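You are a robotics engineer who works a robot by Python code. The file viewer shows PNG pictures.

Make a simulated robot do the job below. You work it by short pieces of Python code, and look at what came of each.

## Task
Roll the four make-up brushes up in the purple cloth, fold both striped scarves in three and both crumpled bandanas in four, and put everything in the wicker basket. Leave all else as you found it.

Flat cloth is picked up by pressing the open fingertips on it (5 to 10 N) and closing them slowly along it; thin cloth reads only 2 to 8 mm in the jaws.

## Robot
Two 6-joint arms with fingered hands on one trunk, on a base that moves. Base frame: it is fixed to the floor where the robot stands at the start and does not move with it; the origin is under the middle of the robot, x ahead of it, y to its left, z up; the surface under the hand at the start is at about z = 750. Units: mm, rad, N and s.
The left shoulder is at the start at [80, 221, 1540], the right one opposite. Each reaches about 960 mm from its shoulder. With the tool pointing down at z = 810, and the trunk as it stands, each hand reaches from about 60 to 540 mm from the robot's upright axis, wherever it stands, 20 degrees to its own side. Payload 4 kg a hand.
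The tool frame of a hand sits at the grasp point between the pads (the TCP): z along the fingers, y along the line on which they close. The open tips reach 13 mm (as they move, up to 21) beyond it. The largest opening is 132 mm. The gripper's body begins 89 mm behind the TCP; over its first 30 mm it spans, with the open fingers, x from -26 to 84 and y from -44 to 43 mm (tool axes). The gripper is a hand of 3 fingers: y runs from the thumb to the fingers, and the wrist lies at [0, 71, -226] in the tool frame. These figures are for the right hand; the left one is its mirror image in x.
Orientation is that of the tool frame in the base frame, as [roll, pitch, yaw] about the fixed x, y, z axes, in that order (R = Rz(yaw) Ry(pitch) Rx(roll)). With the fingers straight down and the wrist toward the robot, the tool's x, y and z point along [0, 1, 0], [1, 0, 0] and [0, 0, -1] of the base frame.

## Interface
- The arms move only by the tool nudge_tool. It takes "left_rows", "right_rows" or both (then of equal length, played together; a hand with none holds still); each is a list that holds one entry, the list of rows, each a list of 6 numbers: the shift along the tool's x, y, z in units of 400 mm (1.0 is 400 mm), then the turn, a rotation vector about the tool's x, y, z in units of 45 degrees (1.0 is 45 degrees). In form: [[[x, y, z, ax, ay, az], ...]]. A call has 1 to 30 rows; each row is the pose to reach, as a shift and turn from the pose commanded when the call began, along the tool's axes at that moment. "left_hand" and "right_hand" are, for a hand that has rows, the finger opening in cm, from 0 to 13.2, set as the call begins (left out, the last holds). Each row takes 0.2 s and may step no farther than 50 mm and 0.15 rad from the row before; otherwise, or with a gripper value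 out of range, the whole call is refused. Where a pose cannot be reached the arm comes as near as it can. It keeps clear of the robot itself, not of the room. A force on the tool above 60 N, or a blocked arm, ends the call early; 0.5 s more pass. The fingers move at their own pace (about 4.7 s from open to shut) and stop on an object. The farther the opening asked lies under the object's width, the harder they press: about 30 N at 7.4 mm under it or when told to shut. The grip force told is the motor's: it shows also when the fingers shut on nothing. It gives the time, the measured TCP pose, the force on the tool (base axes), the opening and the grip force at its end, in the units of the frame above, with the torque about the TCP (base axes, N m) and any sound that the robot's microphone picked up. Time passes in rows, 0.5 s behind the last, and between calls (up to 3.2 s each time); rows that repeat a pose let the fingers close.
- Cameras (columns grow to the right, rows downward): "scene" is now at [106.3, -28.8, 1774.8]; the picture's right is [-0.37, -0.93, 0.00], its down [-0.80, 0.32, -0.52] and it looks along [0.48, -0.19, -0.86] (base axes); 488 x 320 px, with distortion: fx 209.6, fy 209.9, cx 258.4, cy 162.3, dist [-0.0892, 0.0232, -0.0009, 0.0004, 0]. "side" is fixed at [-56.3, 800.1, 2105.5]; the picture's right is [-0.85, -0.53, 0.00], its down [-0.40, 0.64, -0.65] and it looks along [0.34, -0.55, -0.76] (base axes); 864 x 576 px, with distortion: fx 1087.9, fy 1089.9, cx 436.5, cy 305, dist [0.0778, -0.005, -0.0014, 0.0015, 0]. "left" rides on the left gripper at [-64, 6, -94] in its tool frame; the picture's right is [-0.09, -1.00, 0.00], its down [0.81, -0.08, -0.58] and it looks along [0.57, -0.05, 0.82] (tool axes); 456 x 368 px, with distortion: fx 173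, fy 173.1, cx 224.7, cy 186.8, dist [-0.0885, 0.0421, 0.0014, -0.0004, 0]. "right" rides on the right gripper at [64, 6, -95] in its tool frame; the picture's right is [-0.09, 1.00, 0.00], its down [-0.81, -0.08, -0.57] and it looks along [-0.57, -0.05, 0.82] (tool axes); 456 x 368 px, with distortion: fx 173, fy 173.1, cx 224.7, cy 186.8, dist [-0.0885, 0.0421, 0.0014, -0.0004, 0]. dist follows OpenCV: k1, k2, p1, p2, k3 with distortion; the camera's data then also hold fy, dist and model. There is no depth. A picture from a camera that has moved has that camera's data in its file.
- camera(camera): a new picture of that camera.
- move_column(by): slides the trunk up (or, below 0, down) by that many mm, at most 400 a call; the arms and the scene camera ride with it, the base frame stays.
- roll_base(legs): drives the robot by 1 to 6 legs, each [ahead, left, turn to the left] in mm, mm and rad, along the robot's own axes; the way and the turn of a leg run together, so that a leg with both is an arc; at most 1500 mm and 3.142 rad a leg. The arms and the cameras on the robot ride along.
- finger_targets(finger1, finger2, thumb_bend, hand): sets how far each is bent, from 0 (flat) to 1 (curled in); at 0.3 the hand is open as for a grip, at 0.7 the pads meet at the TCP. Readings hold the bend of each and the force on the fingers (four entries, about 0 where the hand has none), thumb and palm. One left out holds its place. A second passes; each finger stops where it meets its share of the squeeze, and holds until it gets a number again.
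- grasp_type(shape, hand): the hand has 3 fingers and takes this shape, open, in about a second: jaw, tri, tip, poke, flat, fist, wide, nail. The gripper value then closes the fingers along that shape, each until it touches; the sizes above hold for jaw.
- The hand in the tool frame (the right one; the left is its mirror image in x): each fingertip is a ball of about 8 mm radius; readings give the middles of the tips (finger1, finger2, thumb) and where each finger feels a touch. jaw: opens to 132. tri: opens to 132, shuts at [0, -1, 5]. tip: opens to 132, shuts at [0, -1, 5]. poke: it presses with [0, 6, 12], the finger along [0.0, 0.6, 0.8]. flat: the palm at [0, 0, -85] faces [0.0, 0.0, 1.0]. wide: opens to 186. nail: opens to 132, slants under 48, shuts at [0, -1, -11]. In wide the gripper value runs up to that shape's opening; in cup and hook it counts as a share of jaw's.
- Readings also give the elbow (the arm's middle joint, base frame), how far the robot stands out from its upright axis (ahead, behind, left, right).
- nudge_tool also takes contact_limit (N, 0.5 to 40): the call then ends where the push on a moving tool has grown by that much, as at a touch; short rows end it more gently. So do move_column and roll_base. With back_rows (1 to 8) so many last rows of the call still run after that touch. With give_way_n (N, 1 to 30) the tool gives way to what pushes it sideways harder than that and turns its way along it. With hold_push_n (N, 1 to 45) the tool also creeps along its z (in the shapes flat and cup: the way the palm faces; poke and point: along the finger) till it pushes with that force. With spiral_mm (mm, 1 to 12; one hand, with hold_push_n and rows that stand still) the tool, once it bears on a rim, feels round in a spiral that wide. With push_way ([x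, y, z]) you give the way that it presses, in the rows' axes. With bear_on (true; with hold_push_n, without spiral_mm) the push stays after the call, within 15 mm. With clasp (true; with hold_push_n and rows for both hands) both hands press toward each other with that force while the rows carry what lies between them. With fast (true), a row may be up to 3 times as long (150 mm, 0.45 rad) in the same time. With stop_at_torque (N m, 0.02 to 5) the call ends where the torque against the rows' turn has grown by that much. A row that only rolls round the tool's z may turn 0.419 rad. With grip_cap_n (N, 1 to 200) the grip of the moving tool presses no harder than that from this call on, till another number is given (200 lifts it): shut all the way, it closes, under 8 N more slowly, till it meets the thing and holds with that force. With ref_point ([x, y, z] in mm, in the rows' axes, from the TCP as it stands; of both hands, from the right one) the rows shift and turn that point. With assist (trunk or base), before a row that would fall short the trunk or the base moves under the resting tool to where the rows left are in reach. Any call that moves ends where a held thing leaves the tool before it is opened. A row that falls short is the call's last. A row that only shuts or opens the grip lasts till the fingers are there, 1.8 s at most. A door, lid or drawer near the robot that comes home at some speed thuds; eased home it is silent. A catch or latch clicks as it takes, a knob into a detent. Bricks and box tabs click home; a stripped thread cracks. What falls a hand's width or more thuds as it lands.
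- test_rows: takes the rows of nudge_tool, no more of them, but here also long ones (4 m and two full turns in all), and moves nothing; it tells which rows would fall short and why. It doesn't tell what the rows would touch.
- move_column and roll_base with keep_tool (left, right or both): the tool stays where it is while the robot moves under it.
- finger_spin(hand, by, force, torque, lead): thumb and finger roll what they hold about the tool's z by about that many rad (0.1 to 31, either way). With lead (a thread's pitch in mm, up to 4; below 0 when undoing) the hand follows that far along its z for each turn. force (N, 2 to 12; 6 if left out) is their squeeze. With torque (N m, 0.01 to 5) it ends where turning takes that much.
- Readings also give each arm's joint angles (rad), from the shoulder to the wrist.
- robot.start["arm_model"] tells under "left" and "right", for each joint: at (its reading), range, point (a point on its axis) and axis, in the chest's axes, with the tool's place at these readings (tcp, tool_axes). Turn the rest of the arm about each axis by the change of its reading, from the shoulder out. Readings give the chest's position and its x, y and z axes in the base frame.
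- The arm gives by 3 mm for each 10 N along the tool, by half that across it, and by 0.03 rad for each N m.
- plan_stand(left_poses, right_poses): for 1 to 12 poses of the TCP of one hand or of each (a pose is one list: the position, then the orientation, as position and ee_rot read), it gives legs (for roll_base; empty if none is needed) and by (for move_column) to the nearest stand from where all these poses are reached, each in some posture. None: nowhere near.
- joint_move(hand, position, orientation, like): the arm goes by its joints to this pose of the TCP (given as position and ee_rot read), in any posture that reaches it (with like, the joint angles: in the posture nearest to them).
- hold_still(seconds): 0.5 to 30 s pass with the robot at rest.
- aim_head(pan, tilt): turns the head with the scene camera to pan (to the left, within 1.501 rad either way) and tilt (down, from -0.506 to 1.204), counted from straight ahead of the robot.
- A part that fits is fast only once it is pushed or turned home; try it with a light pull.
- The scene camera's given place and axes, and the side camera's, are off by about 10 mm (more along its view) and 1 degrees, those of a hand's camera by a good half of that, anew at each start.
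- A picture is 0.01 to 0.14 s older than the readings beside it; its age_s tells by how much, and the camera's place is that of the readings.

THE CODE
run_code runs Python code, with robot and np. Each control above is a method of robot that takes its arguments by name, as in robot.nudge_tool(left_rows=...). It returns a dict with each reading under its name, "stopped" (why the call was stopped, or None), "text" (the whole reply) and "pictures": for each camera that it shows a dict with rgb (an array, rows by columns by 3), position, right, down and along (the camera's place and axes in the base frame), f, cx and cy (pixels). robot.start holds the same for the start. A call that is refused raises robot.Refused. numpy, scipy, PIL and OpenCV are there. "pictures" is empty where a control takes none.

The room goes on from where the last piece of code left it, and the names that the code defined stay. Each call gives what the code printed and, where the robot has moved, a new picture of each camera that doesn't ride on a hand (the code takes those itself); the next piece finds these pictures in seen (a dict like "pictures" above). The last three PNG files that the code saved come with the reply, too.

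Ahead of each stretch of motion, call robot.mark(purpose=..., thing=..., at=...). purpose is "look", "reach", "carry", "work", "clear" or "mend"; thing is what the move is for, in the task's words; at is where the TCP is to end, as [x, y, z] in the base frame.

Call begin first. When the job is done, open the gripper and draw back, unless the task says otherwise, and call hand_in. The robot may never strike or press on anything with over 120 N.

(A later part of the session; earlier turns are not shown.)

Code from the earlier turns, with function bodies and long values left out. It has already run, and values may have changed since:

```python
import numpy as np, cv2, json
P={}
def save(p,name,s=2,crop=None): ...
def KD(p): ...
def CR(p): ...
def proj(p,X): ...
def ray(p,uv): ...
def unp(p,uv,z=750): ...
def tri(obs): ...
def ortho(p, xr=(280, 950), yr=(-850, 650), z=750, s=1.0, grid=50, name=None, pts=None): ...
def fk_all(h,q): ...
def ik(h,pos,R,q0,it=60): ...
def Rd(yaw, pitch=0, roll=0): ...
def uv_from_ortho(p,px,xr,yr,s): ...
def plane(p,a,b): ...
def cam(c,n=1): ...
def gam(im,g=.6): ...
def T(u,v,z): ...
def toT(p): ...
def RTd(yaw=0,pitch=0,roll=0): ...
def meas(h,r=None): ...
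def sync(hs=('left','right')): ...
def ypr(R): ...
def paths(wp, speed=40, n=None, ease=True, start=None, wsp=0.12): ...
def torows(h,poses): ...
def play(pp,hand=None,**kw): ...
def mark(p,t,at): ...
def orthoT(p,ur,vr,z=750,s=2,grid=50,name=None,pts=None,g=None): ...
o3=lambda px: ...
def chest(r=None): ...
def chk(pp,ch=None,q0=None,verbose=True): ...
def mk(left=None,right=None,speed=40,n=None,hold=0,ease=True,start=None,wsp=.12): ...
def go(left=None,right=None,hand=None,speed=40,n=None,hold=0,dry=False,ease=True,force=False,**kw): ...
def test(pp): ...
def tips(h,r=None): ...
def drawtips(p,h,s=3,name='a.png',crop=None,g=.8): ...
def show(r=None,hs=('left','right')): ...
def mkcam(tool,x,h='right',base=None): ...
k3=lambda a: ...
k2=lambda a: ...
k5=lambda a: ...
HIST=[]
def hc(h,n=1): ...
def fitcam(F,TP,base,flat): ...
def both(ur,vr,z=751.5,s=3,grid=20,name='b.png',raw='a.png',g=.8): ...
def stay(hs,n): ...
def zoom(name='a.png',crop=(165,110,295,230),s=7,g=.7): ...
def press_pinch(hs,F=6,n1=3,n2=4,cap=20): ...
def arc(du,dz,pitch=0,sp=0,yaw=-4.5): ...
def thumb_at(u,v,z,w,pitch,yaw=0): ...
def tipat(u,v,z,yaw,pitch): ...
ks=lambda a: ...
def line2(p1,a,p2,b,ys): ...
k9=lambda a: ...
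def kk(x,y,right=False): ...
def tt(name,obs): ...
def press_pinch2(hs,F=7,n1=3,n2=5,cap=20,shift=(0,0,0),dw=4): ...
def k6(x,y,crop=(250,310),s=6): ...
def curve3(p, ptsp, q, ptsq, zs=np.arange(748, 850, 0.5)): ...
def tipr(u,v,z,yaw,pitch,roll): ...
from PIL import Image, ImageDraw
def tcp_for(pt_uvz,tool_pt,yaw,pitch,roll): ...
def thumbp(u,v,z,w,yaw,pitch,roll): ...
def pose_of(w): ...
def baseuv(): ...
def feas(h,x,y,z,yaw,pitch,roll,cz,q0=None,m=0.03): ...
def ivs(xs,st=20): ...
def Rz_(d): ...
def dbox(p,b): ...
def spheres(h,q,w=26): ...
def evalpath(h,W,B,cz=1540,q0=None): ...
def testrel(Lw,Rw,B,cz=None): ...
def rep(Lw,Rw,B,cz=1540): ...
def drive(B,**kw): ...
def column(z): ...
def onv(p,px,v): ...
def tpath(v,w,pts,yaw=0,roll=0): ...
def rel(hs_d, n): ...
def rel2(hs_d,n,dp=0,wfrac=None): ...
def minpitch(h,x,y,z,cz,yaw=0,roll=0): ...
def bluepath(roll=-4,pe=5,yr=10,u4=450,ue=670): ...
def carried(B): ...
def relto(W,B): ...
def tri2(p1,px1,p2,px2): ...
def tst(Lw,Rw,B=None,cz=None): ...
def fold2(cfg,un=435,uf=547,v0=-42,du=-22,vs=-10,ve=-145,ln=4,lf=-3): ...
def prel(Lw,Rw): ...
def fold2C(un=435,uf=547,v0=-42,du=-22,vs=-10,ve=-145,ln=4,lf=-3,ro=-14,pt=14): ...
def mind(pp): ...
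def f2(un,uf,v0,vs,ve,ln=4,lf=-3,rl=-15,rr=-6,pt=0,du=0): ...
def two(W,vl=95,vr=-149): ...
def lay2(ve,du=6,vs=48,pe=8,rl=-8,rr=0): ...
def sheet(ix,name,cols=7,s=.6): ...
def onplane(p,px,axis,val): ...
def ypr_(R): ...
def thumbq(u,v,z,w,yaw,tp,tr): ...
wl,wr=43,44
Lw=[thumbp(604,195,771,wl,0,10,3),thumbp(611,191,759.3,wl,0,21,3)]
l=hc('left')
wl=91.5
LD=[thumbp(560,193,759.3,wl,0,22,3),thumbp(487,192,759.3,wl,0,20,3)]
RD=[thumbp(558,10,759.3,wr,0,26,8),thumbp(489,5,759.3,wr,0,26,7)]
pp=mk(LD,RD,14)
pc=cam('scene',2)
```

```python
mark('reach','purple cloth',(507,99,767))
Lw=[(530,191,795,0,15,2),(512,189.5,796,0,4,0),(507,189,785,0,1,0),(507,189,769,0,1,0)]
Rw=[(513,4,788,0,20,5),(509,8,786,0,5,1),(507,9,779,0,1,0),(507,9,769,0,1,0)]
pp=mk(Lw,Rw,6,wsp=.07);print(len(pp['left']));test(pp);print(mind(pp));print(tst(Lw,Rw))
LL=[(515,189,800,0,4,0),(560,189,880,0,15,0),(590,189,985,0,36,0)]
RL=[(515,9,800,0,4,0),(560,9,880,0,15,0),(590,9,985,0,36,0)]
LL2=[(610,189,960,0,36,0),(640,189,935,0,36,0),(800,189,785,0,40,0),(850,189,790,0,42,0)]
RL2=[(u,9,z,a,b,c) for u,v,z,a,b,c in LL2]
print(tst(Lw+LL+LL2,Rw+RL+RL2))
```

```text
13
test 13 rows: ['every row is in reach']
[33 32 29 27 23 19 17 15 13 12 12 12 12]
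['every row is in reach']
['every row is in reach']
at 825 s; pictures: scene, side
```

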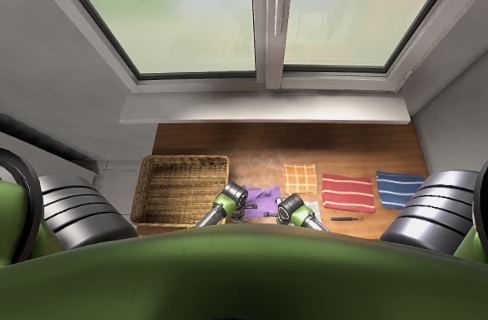

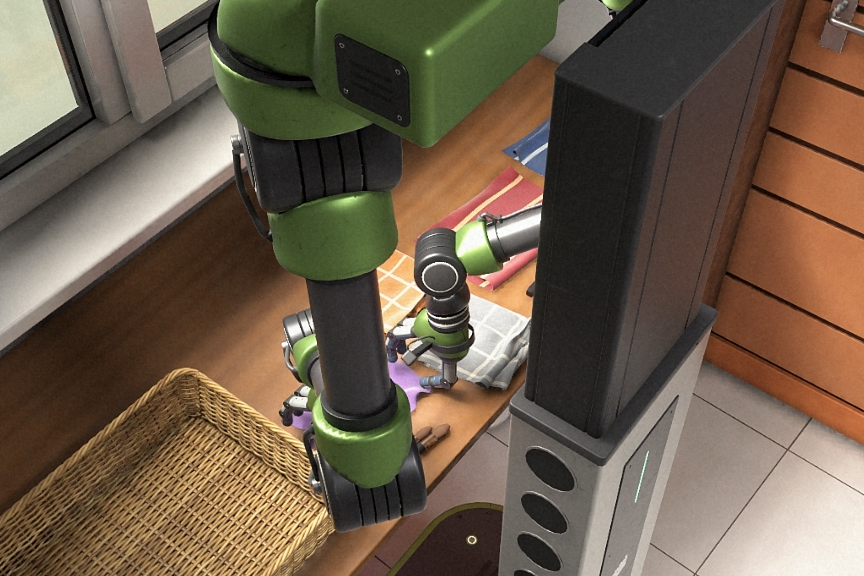

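```python
play(pp,hand={'left':36,'right':36})
show();print(np.round(toT(tips('left')),1),np.round(toT(tips('right')),1))
both((440,660),((120,240),(-40,80)),754,4.5,20,g=.7)
```

```text
t 827.8 stop  base [275.  88.] -0.2 chest z 1528.7
  left uvz [506.7 190.2 769.4] ypr [-0.2  1.2 -0.1] F [-0.3 -0.   0.5] w 35.3 g 0.0 ff [0.0, 0.0, 0.0, 0.0, 0.1, 0.0] q [-0.49 -0.26  1.46  0.3  -1.8   0.46]
  right uvz [506.3  10.1 769.9] ypr [-0.2  1.1  0.1] F [-0.6  0.   0.3] w 36.8 g 0.0 ff [0.0, 0.0, 0.1, 0.1, 0.1, 0.0] q [-0.59 -0.22  1.43  0.37 -1.78  0.56]
  extra {'stops so far': 1}
[[531.6 178.2 765.4]
 [533.2 201.9 765.4]
 [479.8 190.6 763.7]] [[532.3  22.1 764.8]
 [532.   -2.7 765.1]
 [479.7  10.5 765.7]]
at 828 s; pictures: scene, side, a.png, b.png
```

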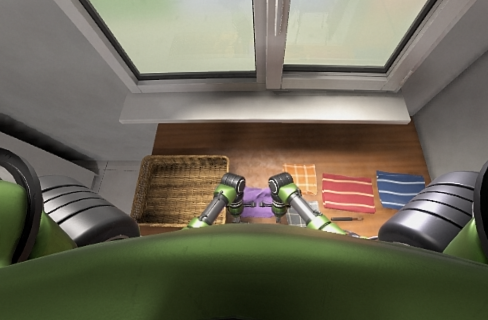

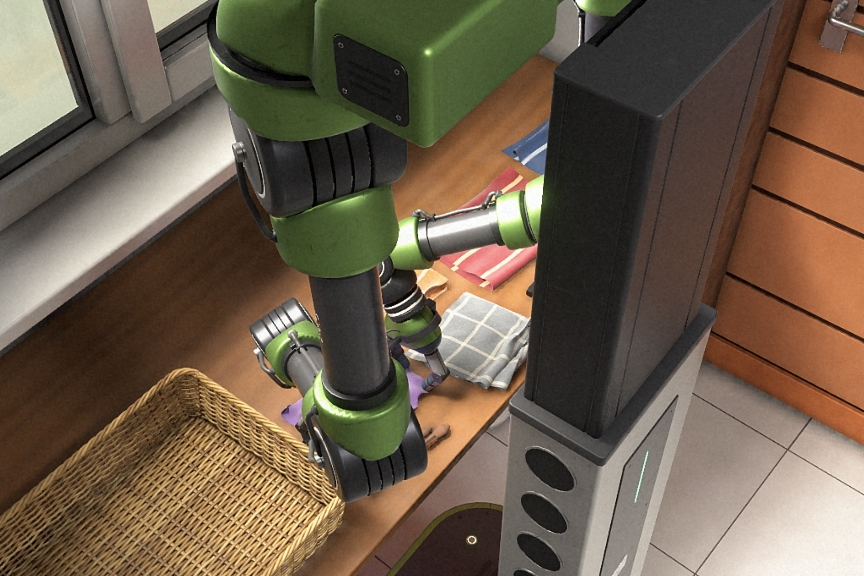

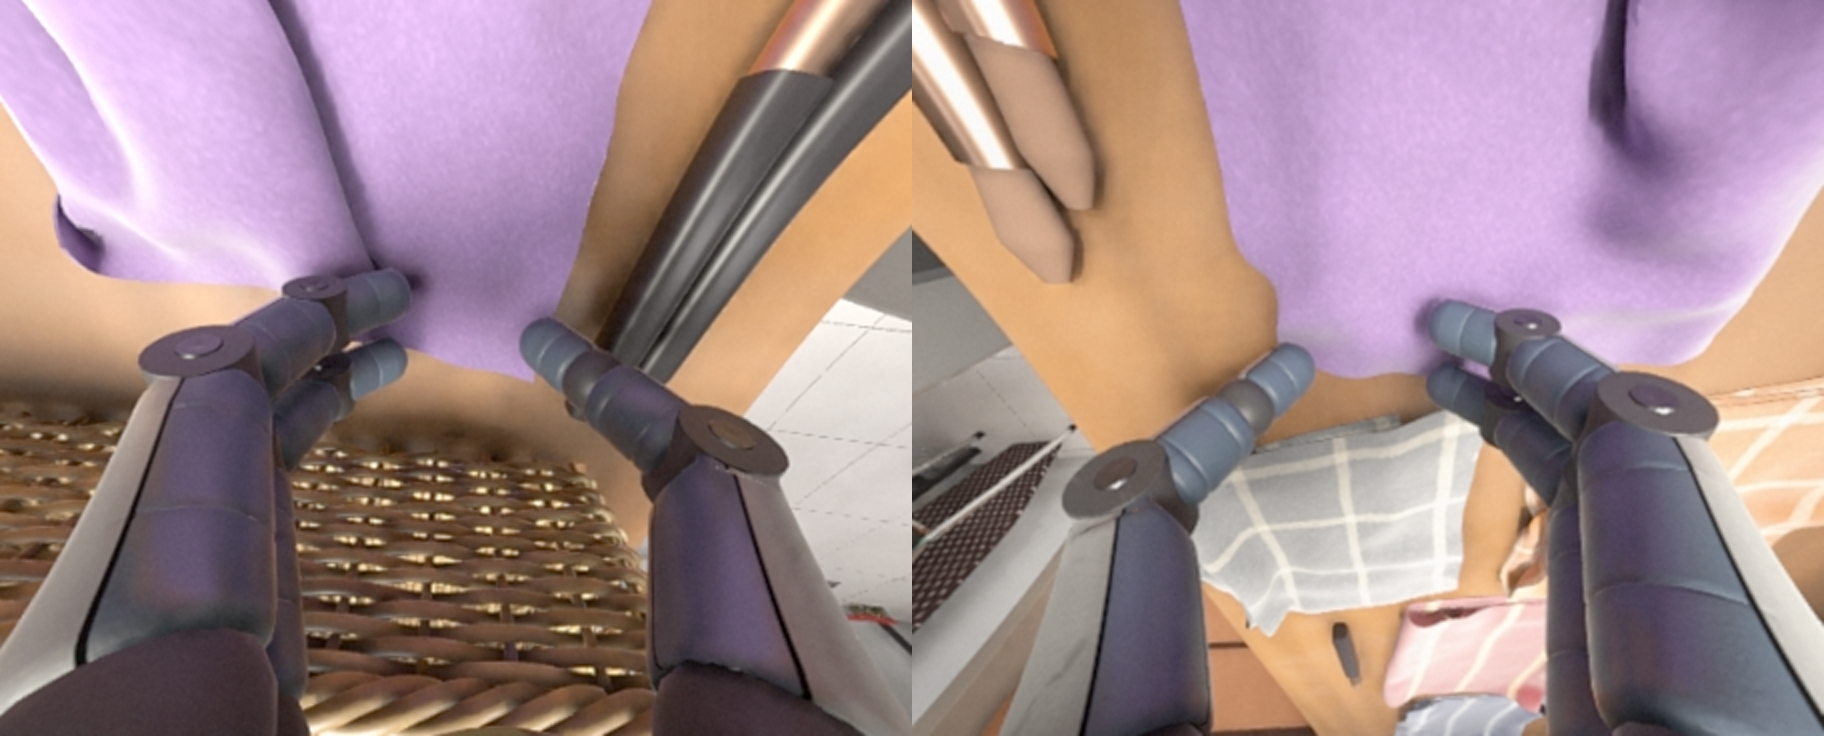

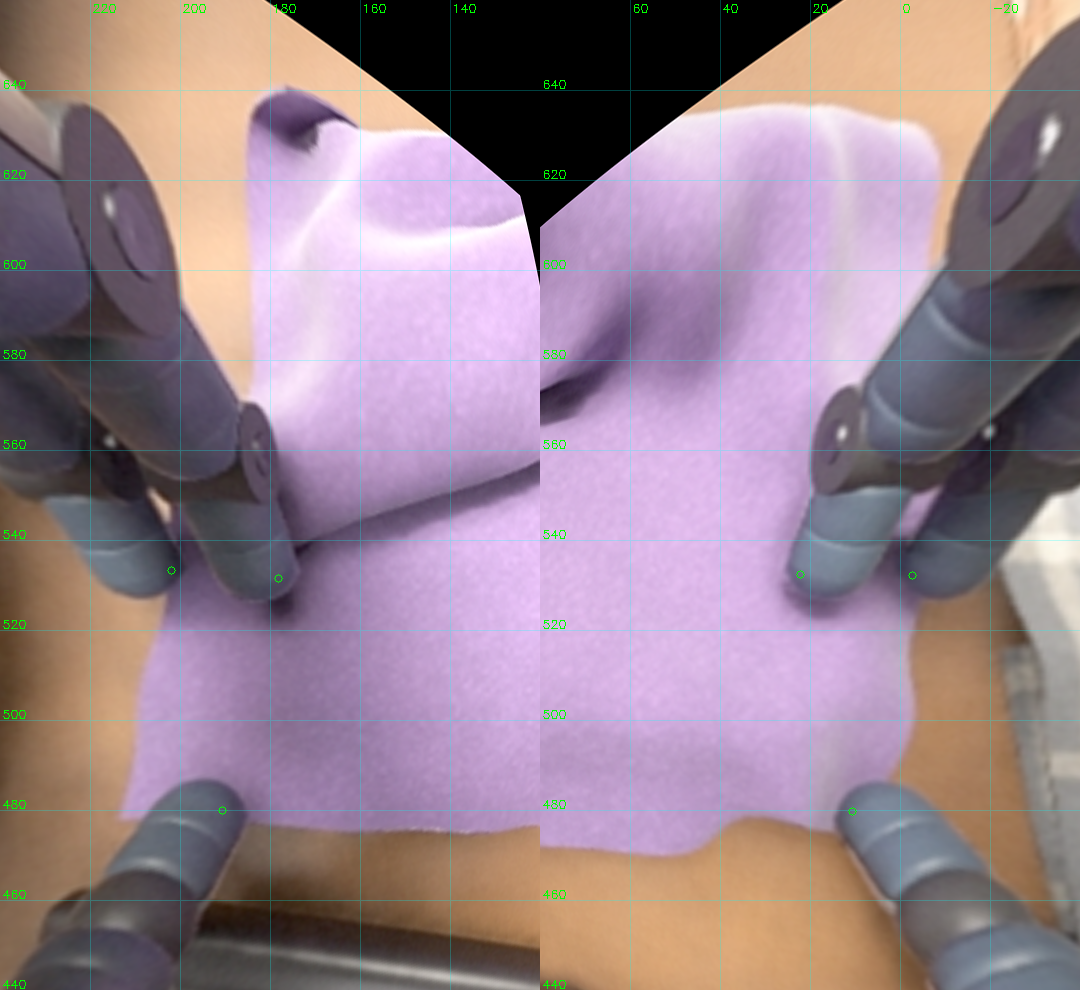

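```python
mark('mend','purple cloth',(513,99,765))
play(mk([(512,188.5,767,0,1,0)],[(515,9,767,0,1,0)],5))
press_pinch(['left','right'],F=7.5,n1=3,n2=8)
both(None,None,g=.7)
```

```text
t 833.9 stop  base [275.  88.] -0.2 chest z 1528.8
  left uvz [510.3 189.4 765.3] ypr [-0.2  1.  -0.1] F [-3.3  0.1  7.7] w 0.0 g 20.2 ff [0.0, 0.1, 0.1, 0.0, 6.8, 0.0] q [-0.48 -0.24  1.43  0.3  -1.8   0.45]
  right uvz [514.2  10.3 764.8] ypr [-0.2  1.   0.1] F [-2.4 -0.5  7. ] w 0.0 g 20.5 ff [0.0, 0.0, 0.0, 0.0, 0.1, 0.0] q [-0.57 -0.19  1.39  0.36 -1.77  0.54]
  extra {'left_mean force': [-2.83, 0.18, 6.71], 'left_touch': [None, None, [1.2, -7.1, 12.9]], 'right_mean force': [-2.24, 0.23, 6.79], 'stops so far': 1}
at 834 s; pictures: scene, side, a.png
```

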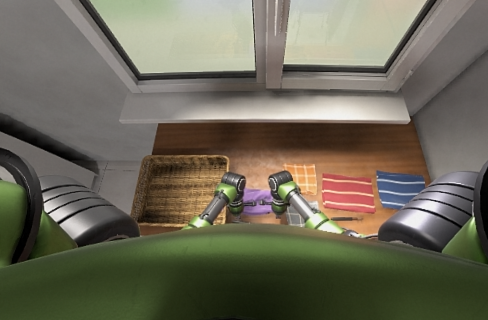

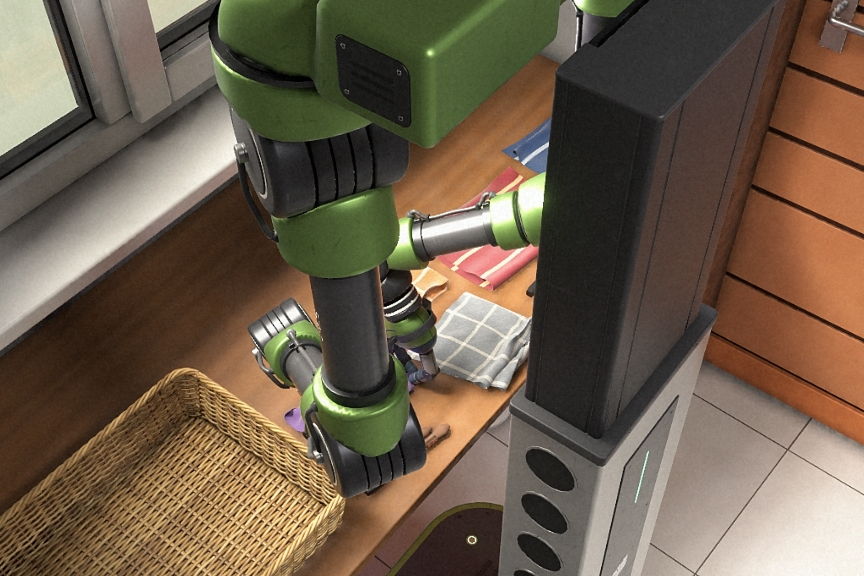

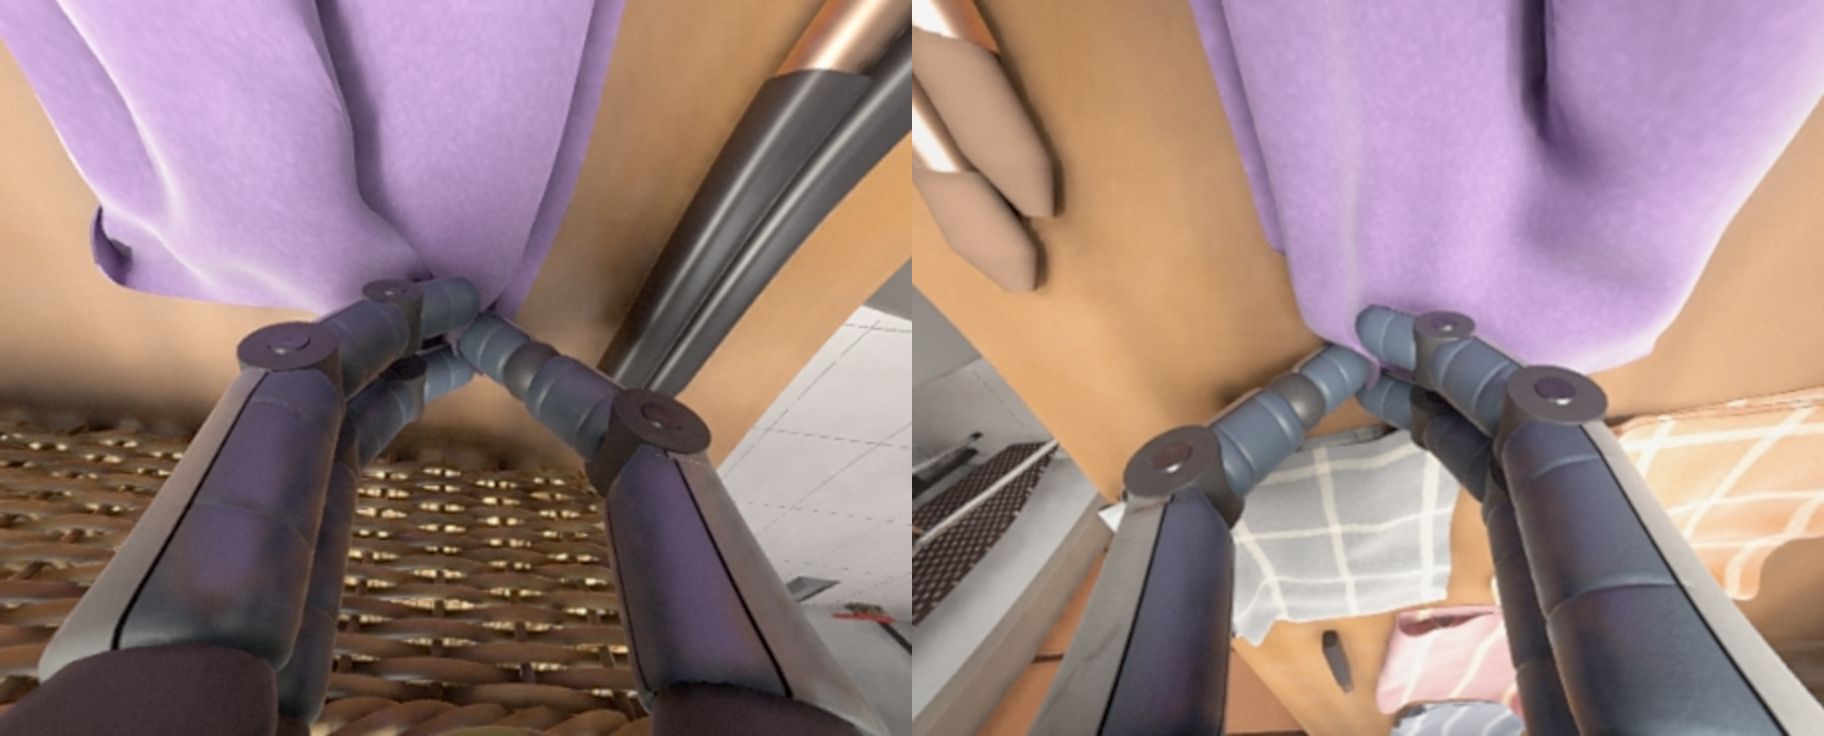

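```python
mark('mend','purple cloth',(560,99,870))
Lw=[(516,188.5,795,0,3,0),(545,188.5,860,0,12,0)]
Rw=[(518,9.5,795,0,3,0),(545,9.5,860,0,12,0)]
pp=mk(Lw,Rw,16);test(pp);play(pp)
show()
both(None,None,g=.7)
ps=cam('side',2);save(gam(ps['rgb'],.8),'b.png',4,(220,280,480,500))
pc=cam('scene',2);save(pc,'c.png',8,(200,140,330,230))
```

```text
test 8 rows: ['every row is in reach']
t 836.1 stop  base [275.  88.] -0.2 chest z 1528.7
  left uvz [545.7 188.3 860. ] ypr [ 0.3 11.9  0.2] F [-1.3  0.2  0.2] w 0.0 g 20.2 ff [0.0, 0.0, 0.0, 0.0, 0.1, 0.0] q [-0.51 -0.35  1.83  0.24 -1.91  0.54]
  right uvz [545.    9.7 859.6] ypr [ 0.1 12.  -0.1] F [-0.9  0.   0.7] w 0.0 g 19.4 ff [0.0, 0.0, 0.1, 0.0, 0.0, 0.1] q [-0.6  -0.32  1.81  0.28 -1.89  0.64]
  extra {'stops so far': 1}
at 838 s; pictures: scene, side, a.png, b.png, c.png
```

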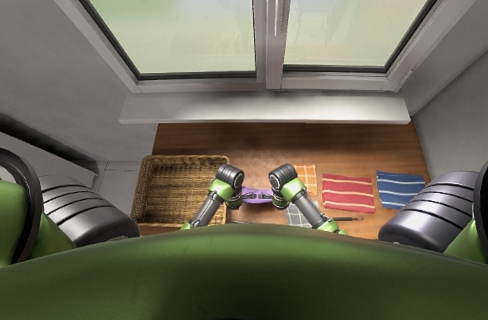

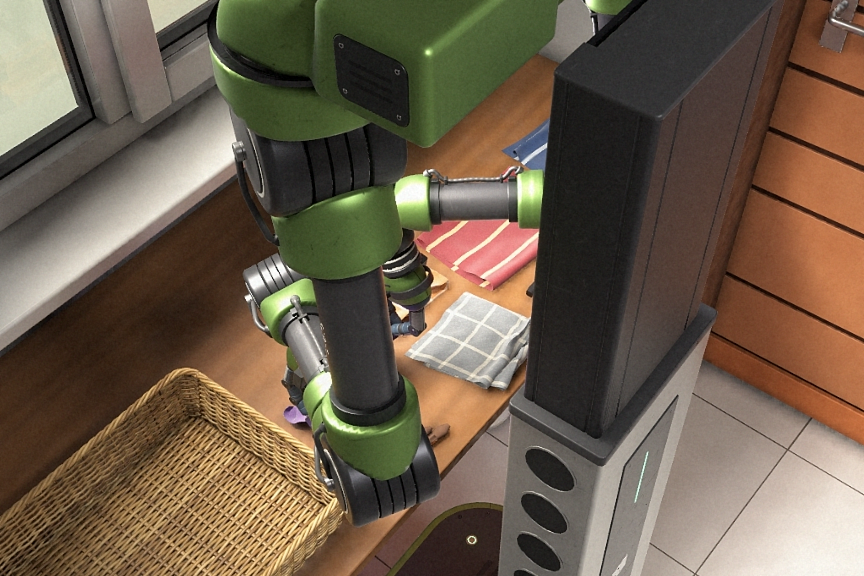

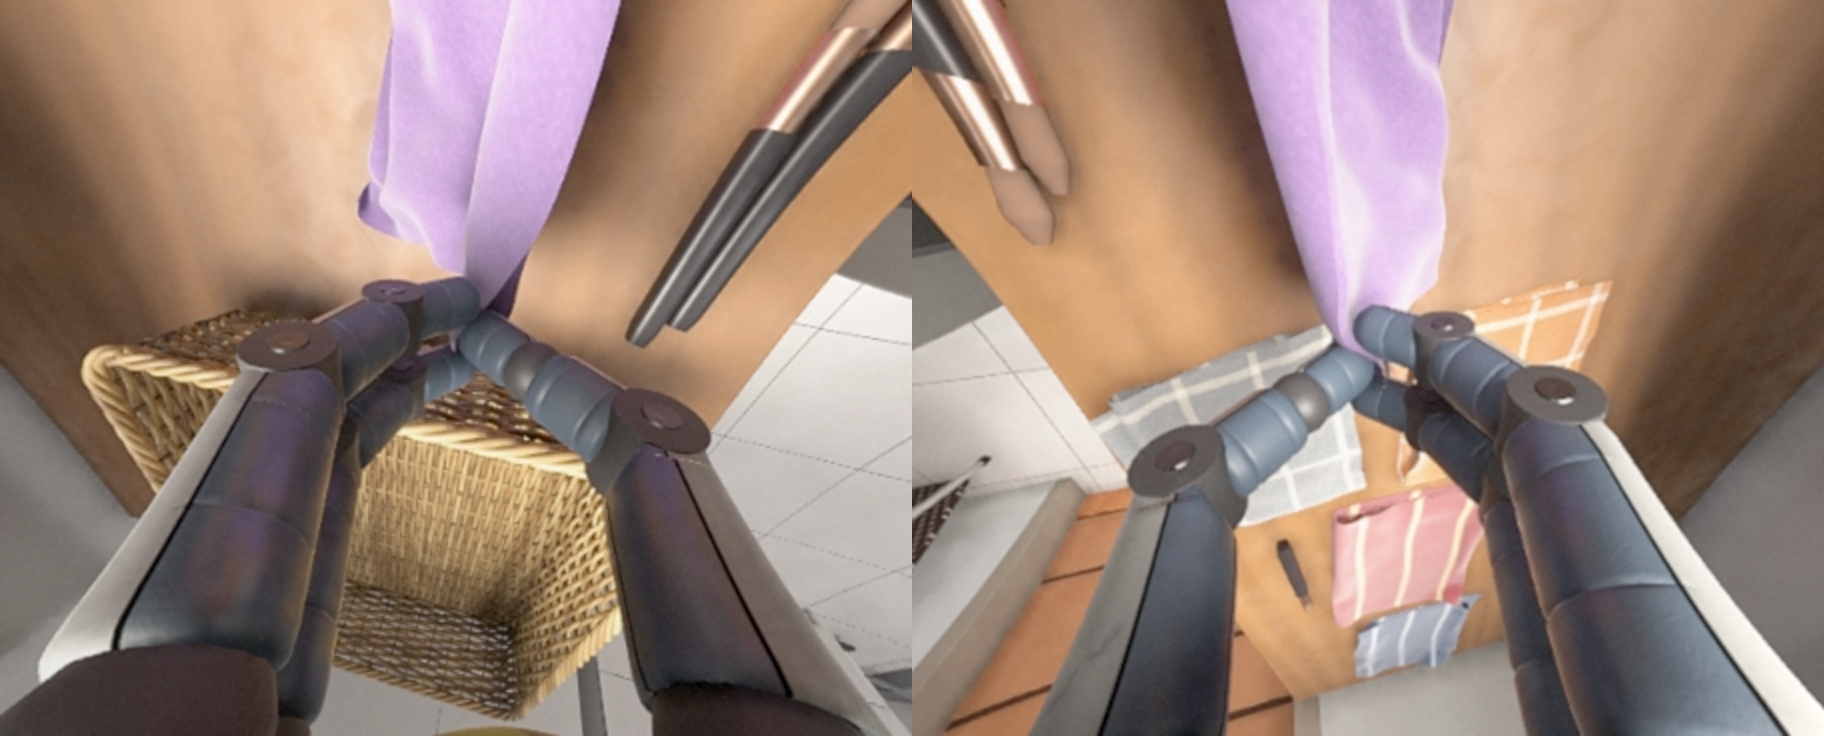

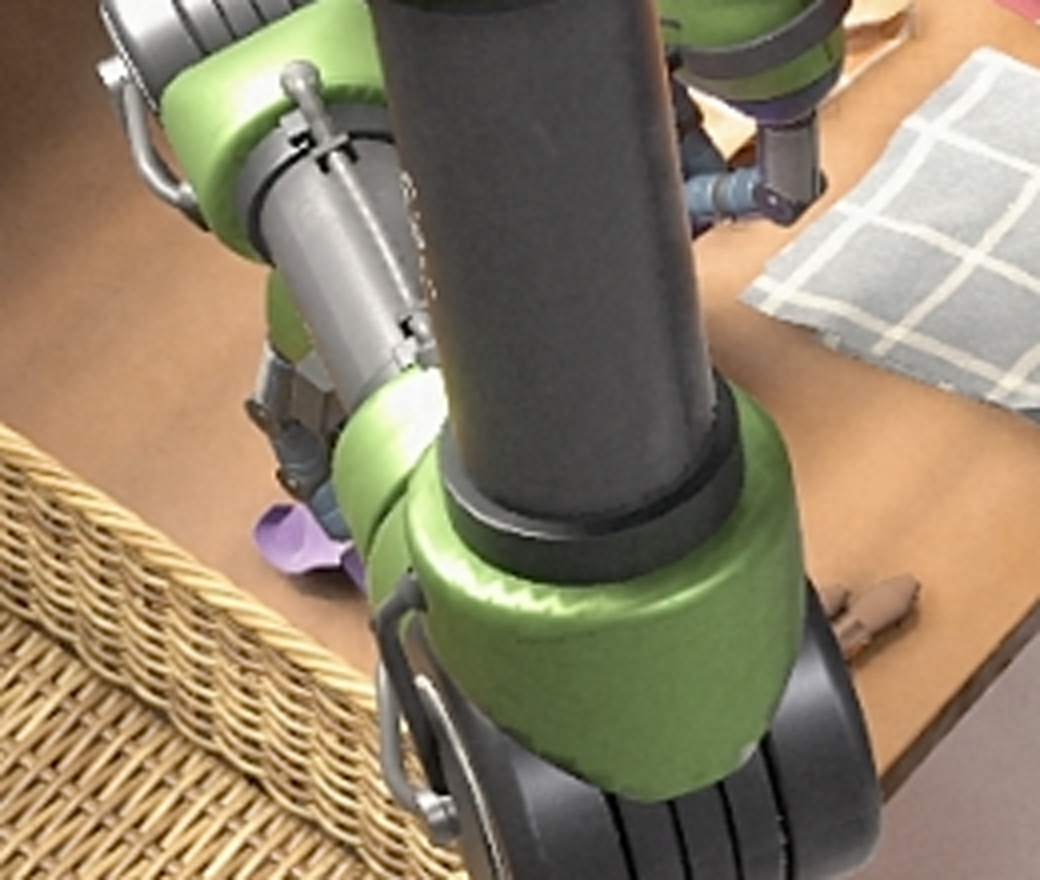

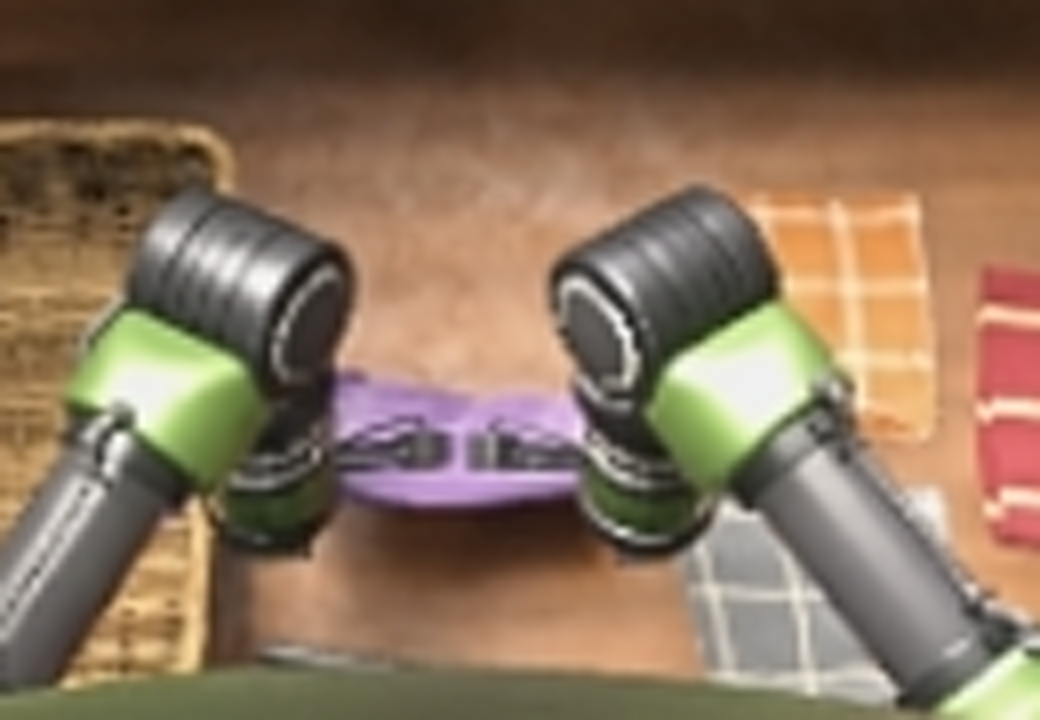

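```python
mark('mend','purple cloth',(595,99,945))
Lw=[(595,188.5,945,0,28,0)]
Rw=[(595,9.5,945,0,28,0)]
pp=mk(Lw,Rw,13);test(pp);play(pp)
show()
both(None,None,g=.7)
ps=cam('side',2);save(gam(ps['rgb'],.8),'b.png',4,(220,280,480,500))
pc=cam('scene',2);save(pc,'c.png',8,(200,140,330,230))
```

```text
test 10 rows: ['every row is in reach']
t 840.2 stop  base [275.  88.] -0.2 chest z 1528.7
  left uvz [595.6 188.5 945.5] ypr [ 0.1 27.9  0.2] F [-1.4 -0.5  0.6] w 0.0 g 20.0 ff [0.0, 0.0, 0.0, 0.1, 0.0, 0.0] q [-0.54 -0.41  2.11  0.11 -1.89  0.57]
  right uvz [594.6  10.  944.4] ypr [ 0.1 27.8  0. ] F [-0.7  0.1  1.4] w 0.0 g 19.9 ff [0.1, 0.0, 0.1, 0.0, 0.0, 0.1] q [-0.64 -0.37  2.08  0.13 -1.88  0.67]
  extra {'stops so far': 1}
at 840 s; pictures: scene, side, a.png, b.png, c.png
```

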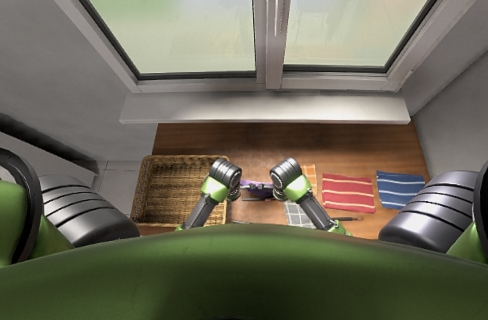

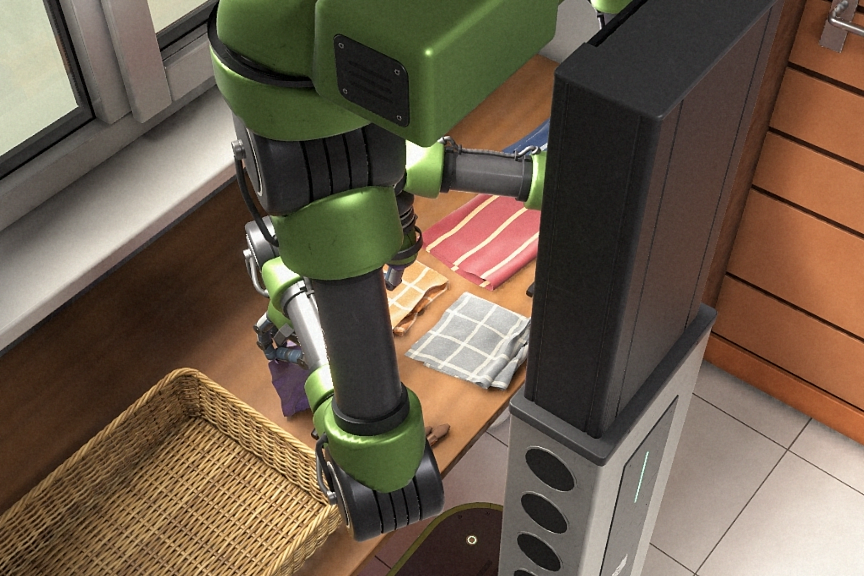

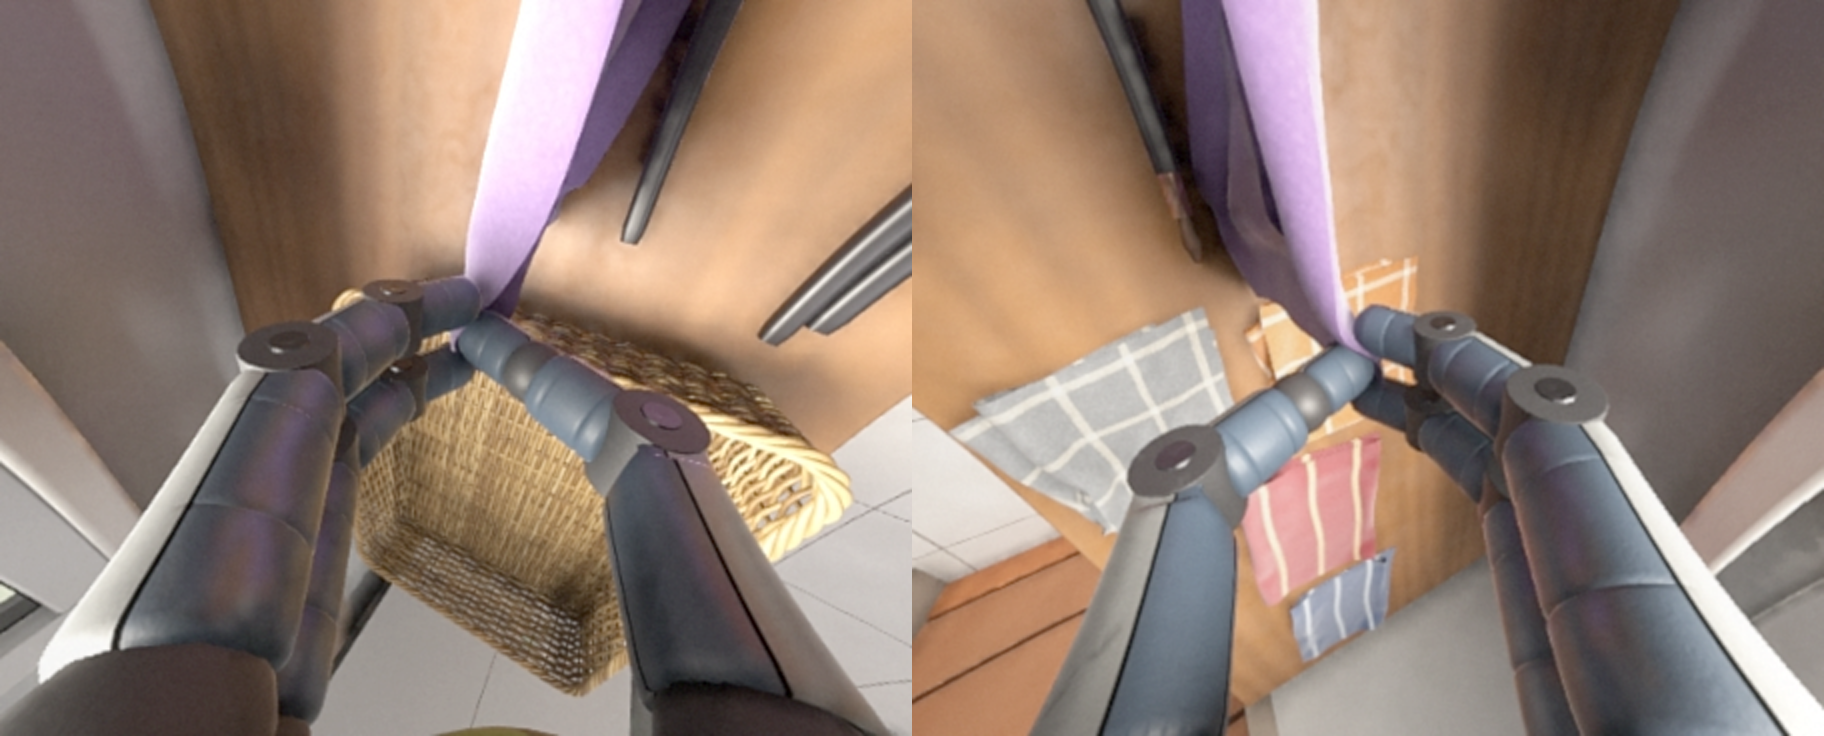

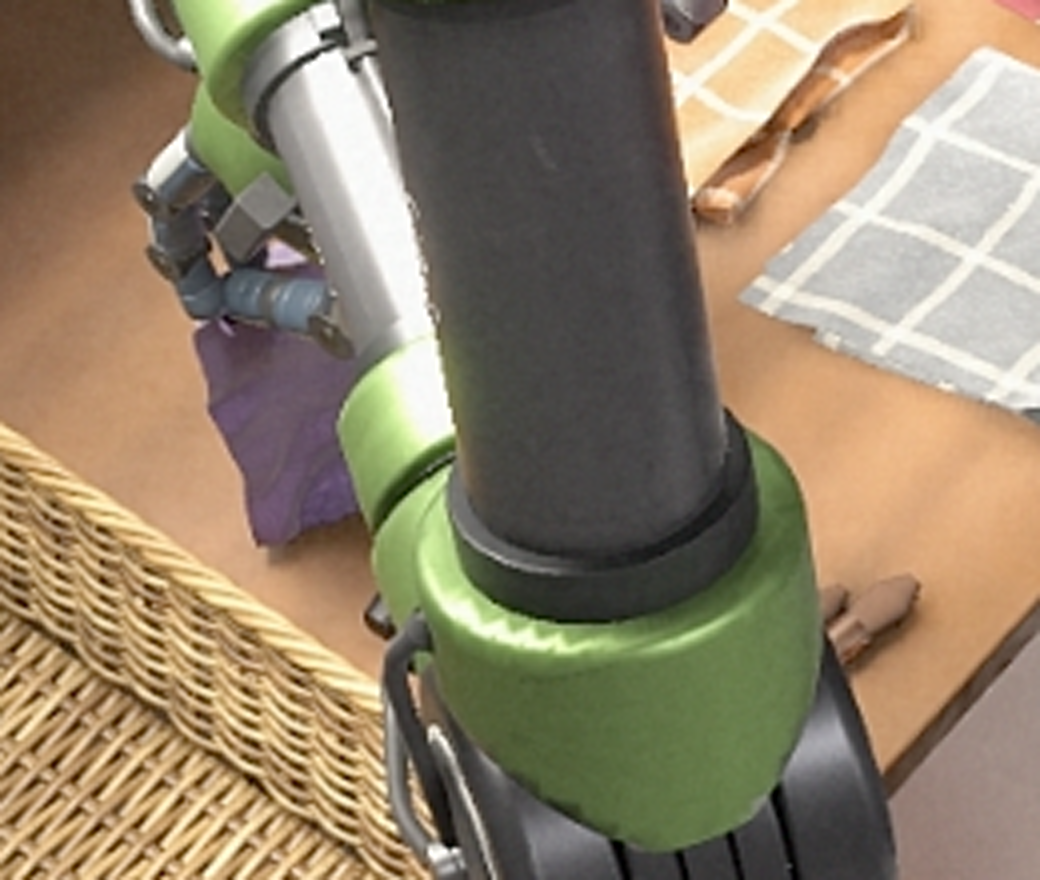

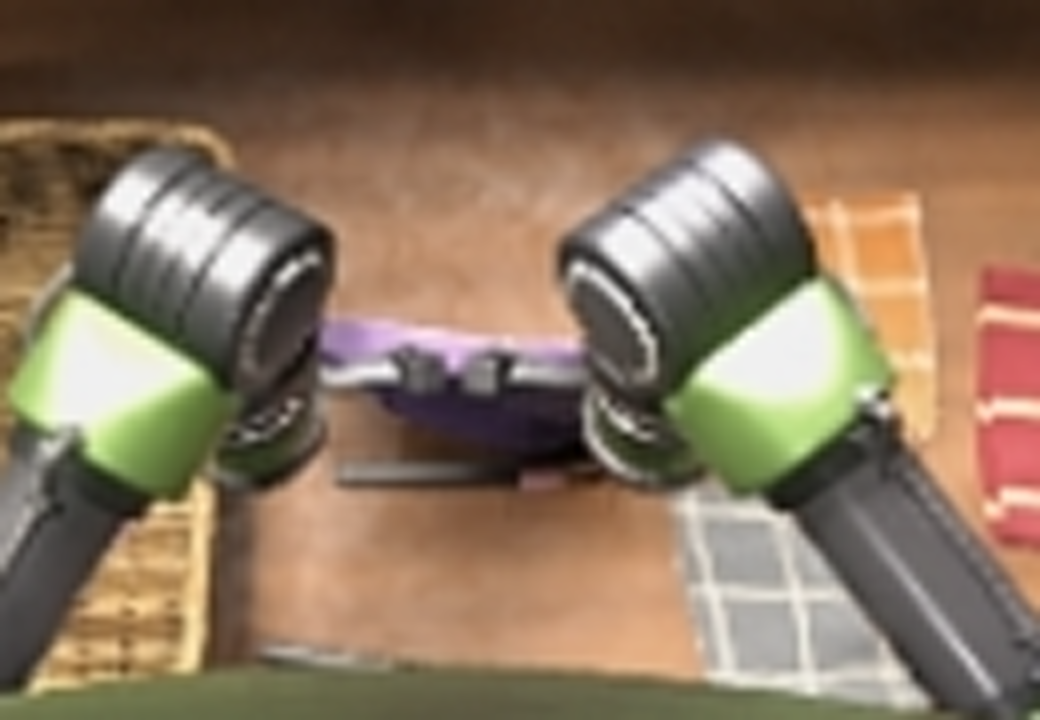

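```python
L=P['left'];R_=P['right']
for z in (755,770,790): print(z,onplane(ps,(285.5,416.3),2,z),onplane(L,(291,92),2,z),onplane(L,(281,101),2,z),onplane(R_,((1185-912)/2,75),2,z),onplane(R_,((1220-912)/2,120),2,z))
print('D',onplane(L,(315,120),2,759),onplane(R_,((1197-912)/2,130),2,759),onplane(R_,((1165-912)/2,86),2,759))
save(gam(L['rgb'],.6),'a.png',4,(200,0,420,190));save(gam(R_['rgb'],.6),'b.png',4,(60,0,280,190))
```

```text
755 [620. 180. 755.] [603. 153. 755.] [614. 167. 755.] [574.  76. 755.] [579.  20. 755.]
770 [612. 187. 770.] [601. 152. 770.] [611. 165. 770.] [573.  76. 770.] [578.  23. 770.]
790 [601. 196. 790.] [598. 151. 790.] [607. 163. 790.] [572.  76. 790.] [576.  27. 790.]
D [561. 182. 759.] [560.  11. 759.] [559.  66. 759.]
at 840 s; pictures: a.png, b.png
```

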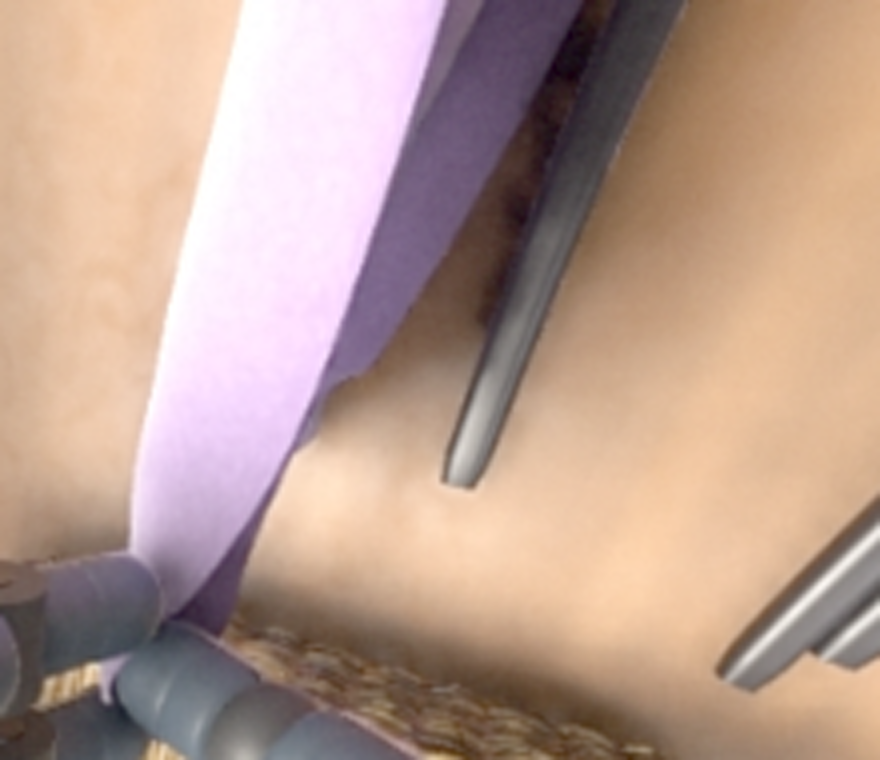

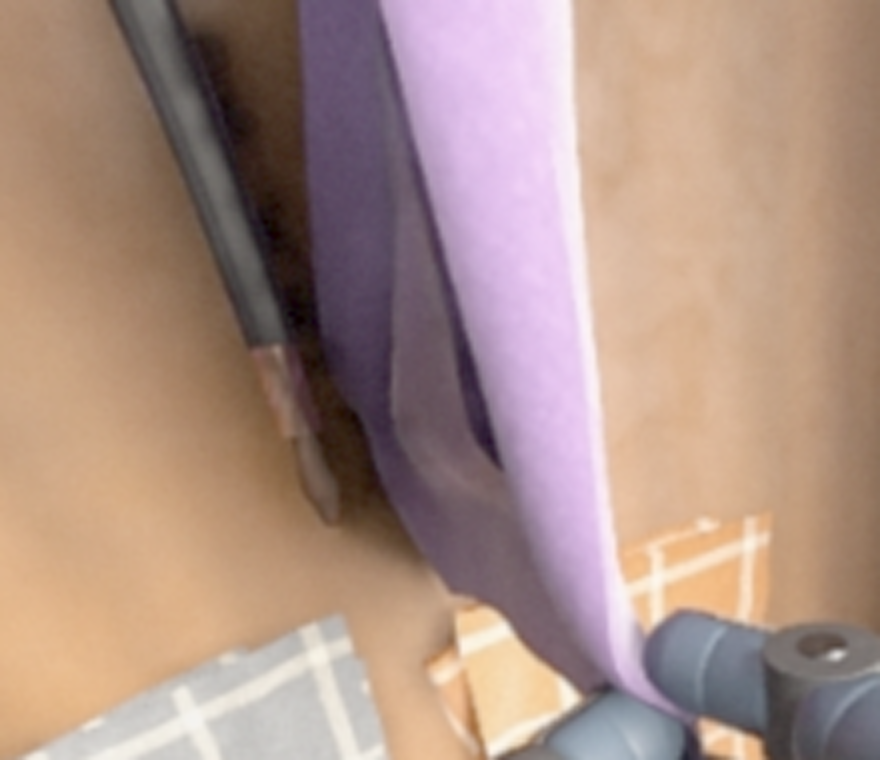

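```python
mark('mend','purple cloth',(785,99,780))
W_=[(628,928,29),(700,860,30),(783,780,30)]
Lw=[(u,189.5,z,0,p,0) for u,z,p in W_];Rw=[(u,9,z,0,p,0) for u,z,p in W_]
pp=mk(Lw,Rw,22);test(pp);print(tst(Lw,Rw));play(pp)
show()
both((540,860),((80,260),(-60,120)),753,3,20,g=.7)
pc=cam('scene',2);Image.fromarray(orthoT(pc,(500,880),(-80,260),753,2.5,20,g=.7)).save('c.png')
```

```text
test 13 rows: ['every row is in reach']
['every row is in reach']
t 843.5 stop  base [275.  88.] -0.2 chest z 1528.7
  left uvz [784.2 190.3 780.2] ypr [ 0.3 29.8  0.3] F [-2.6 -0.5  1.8] w 0.0 g 19.6 ff [0.0, 0.0, 0.0, 0.0, 0.1, 0.0] q [-0.3   0.13  1.11  0.05 -1.4   0.29]
  right uvz [782.9   9.6 779. ] ypr [ 0.1 29.9  0. ] F [0.1 0.5 1.4] w 0.0 g 19.7 ff [0.0, 0.0, 0.0, 0.1, 0.0, 0.0] q [-0.37  0.15  1.07  0.06 -1.38  0.35]
  extra {'stops so far': 1}
at 844 s; pictures: scene, side, a.png, b.png, c.png
```

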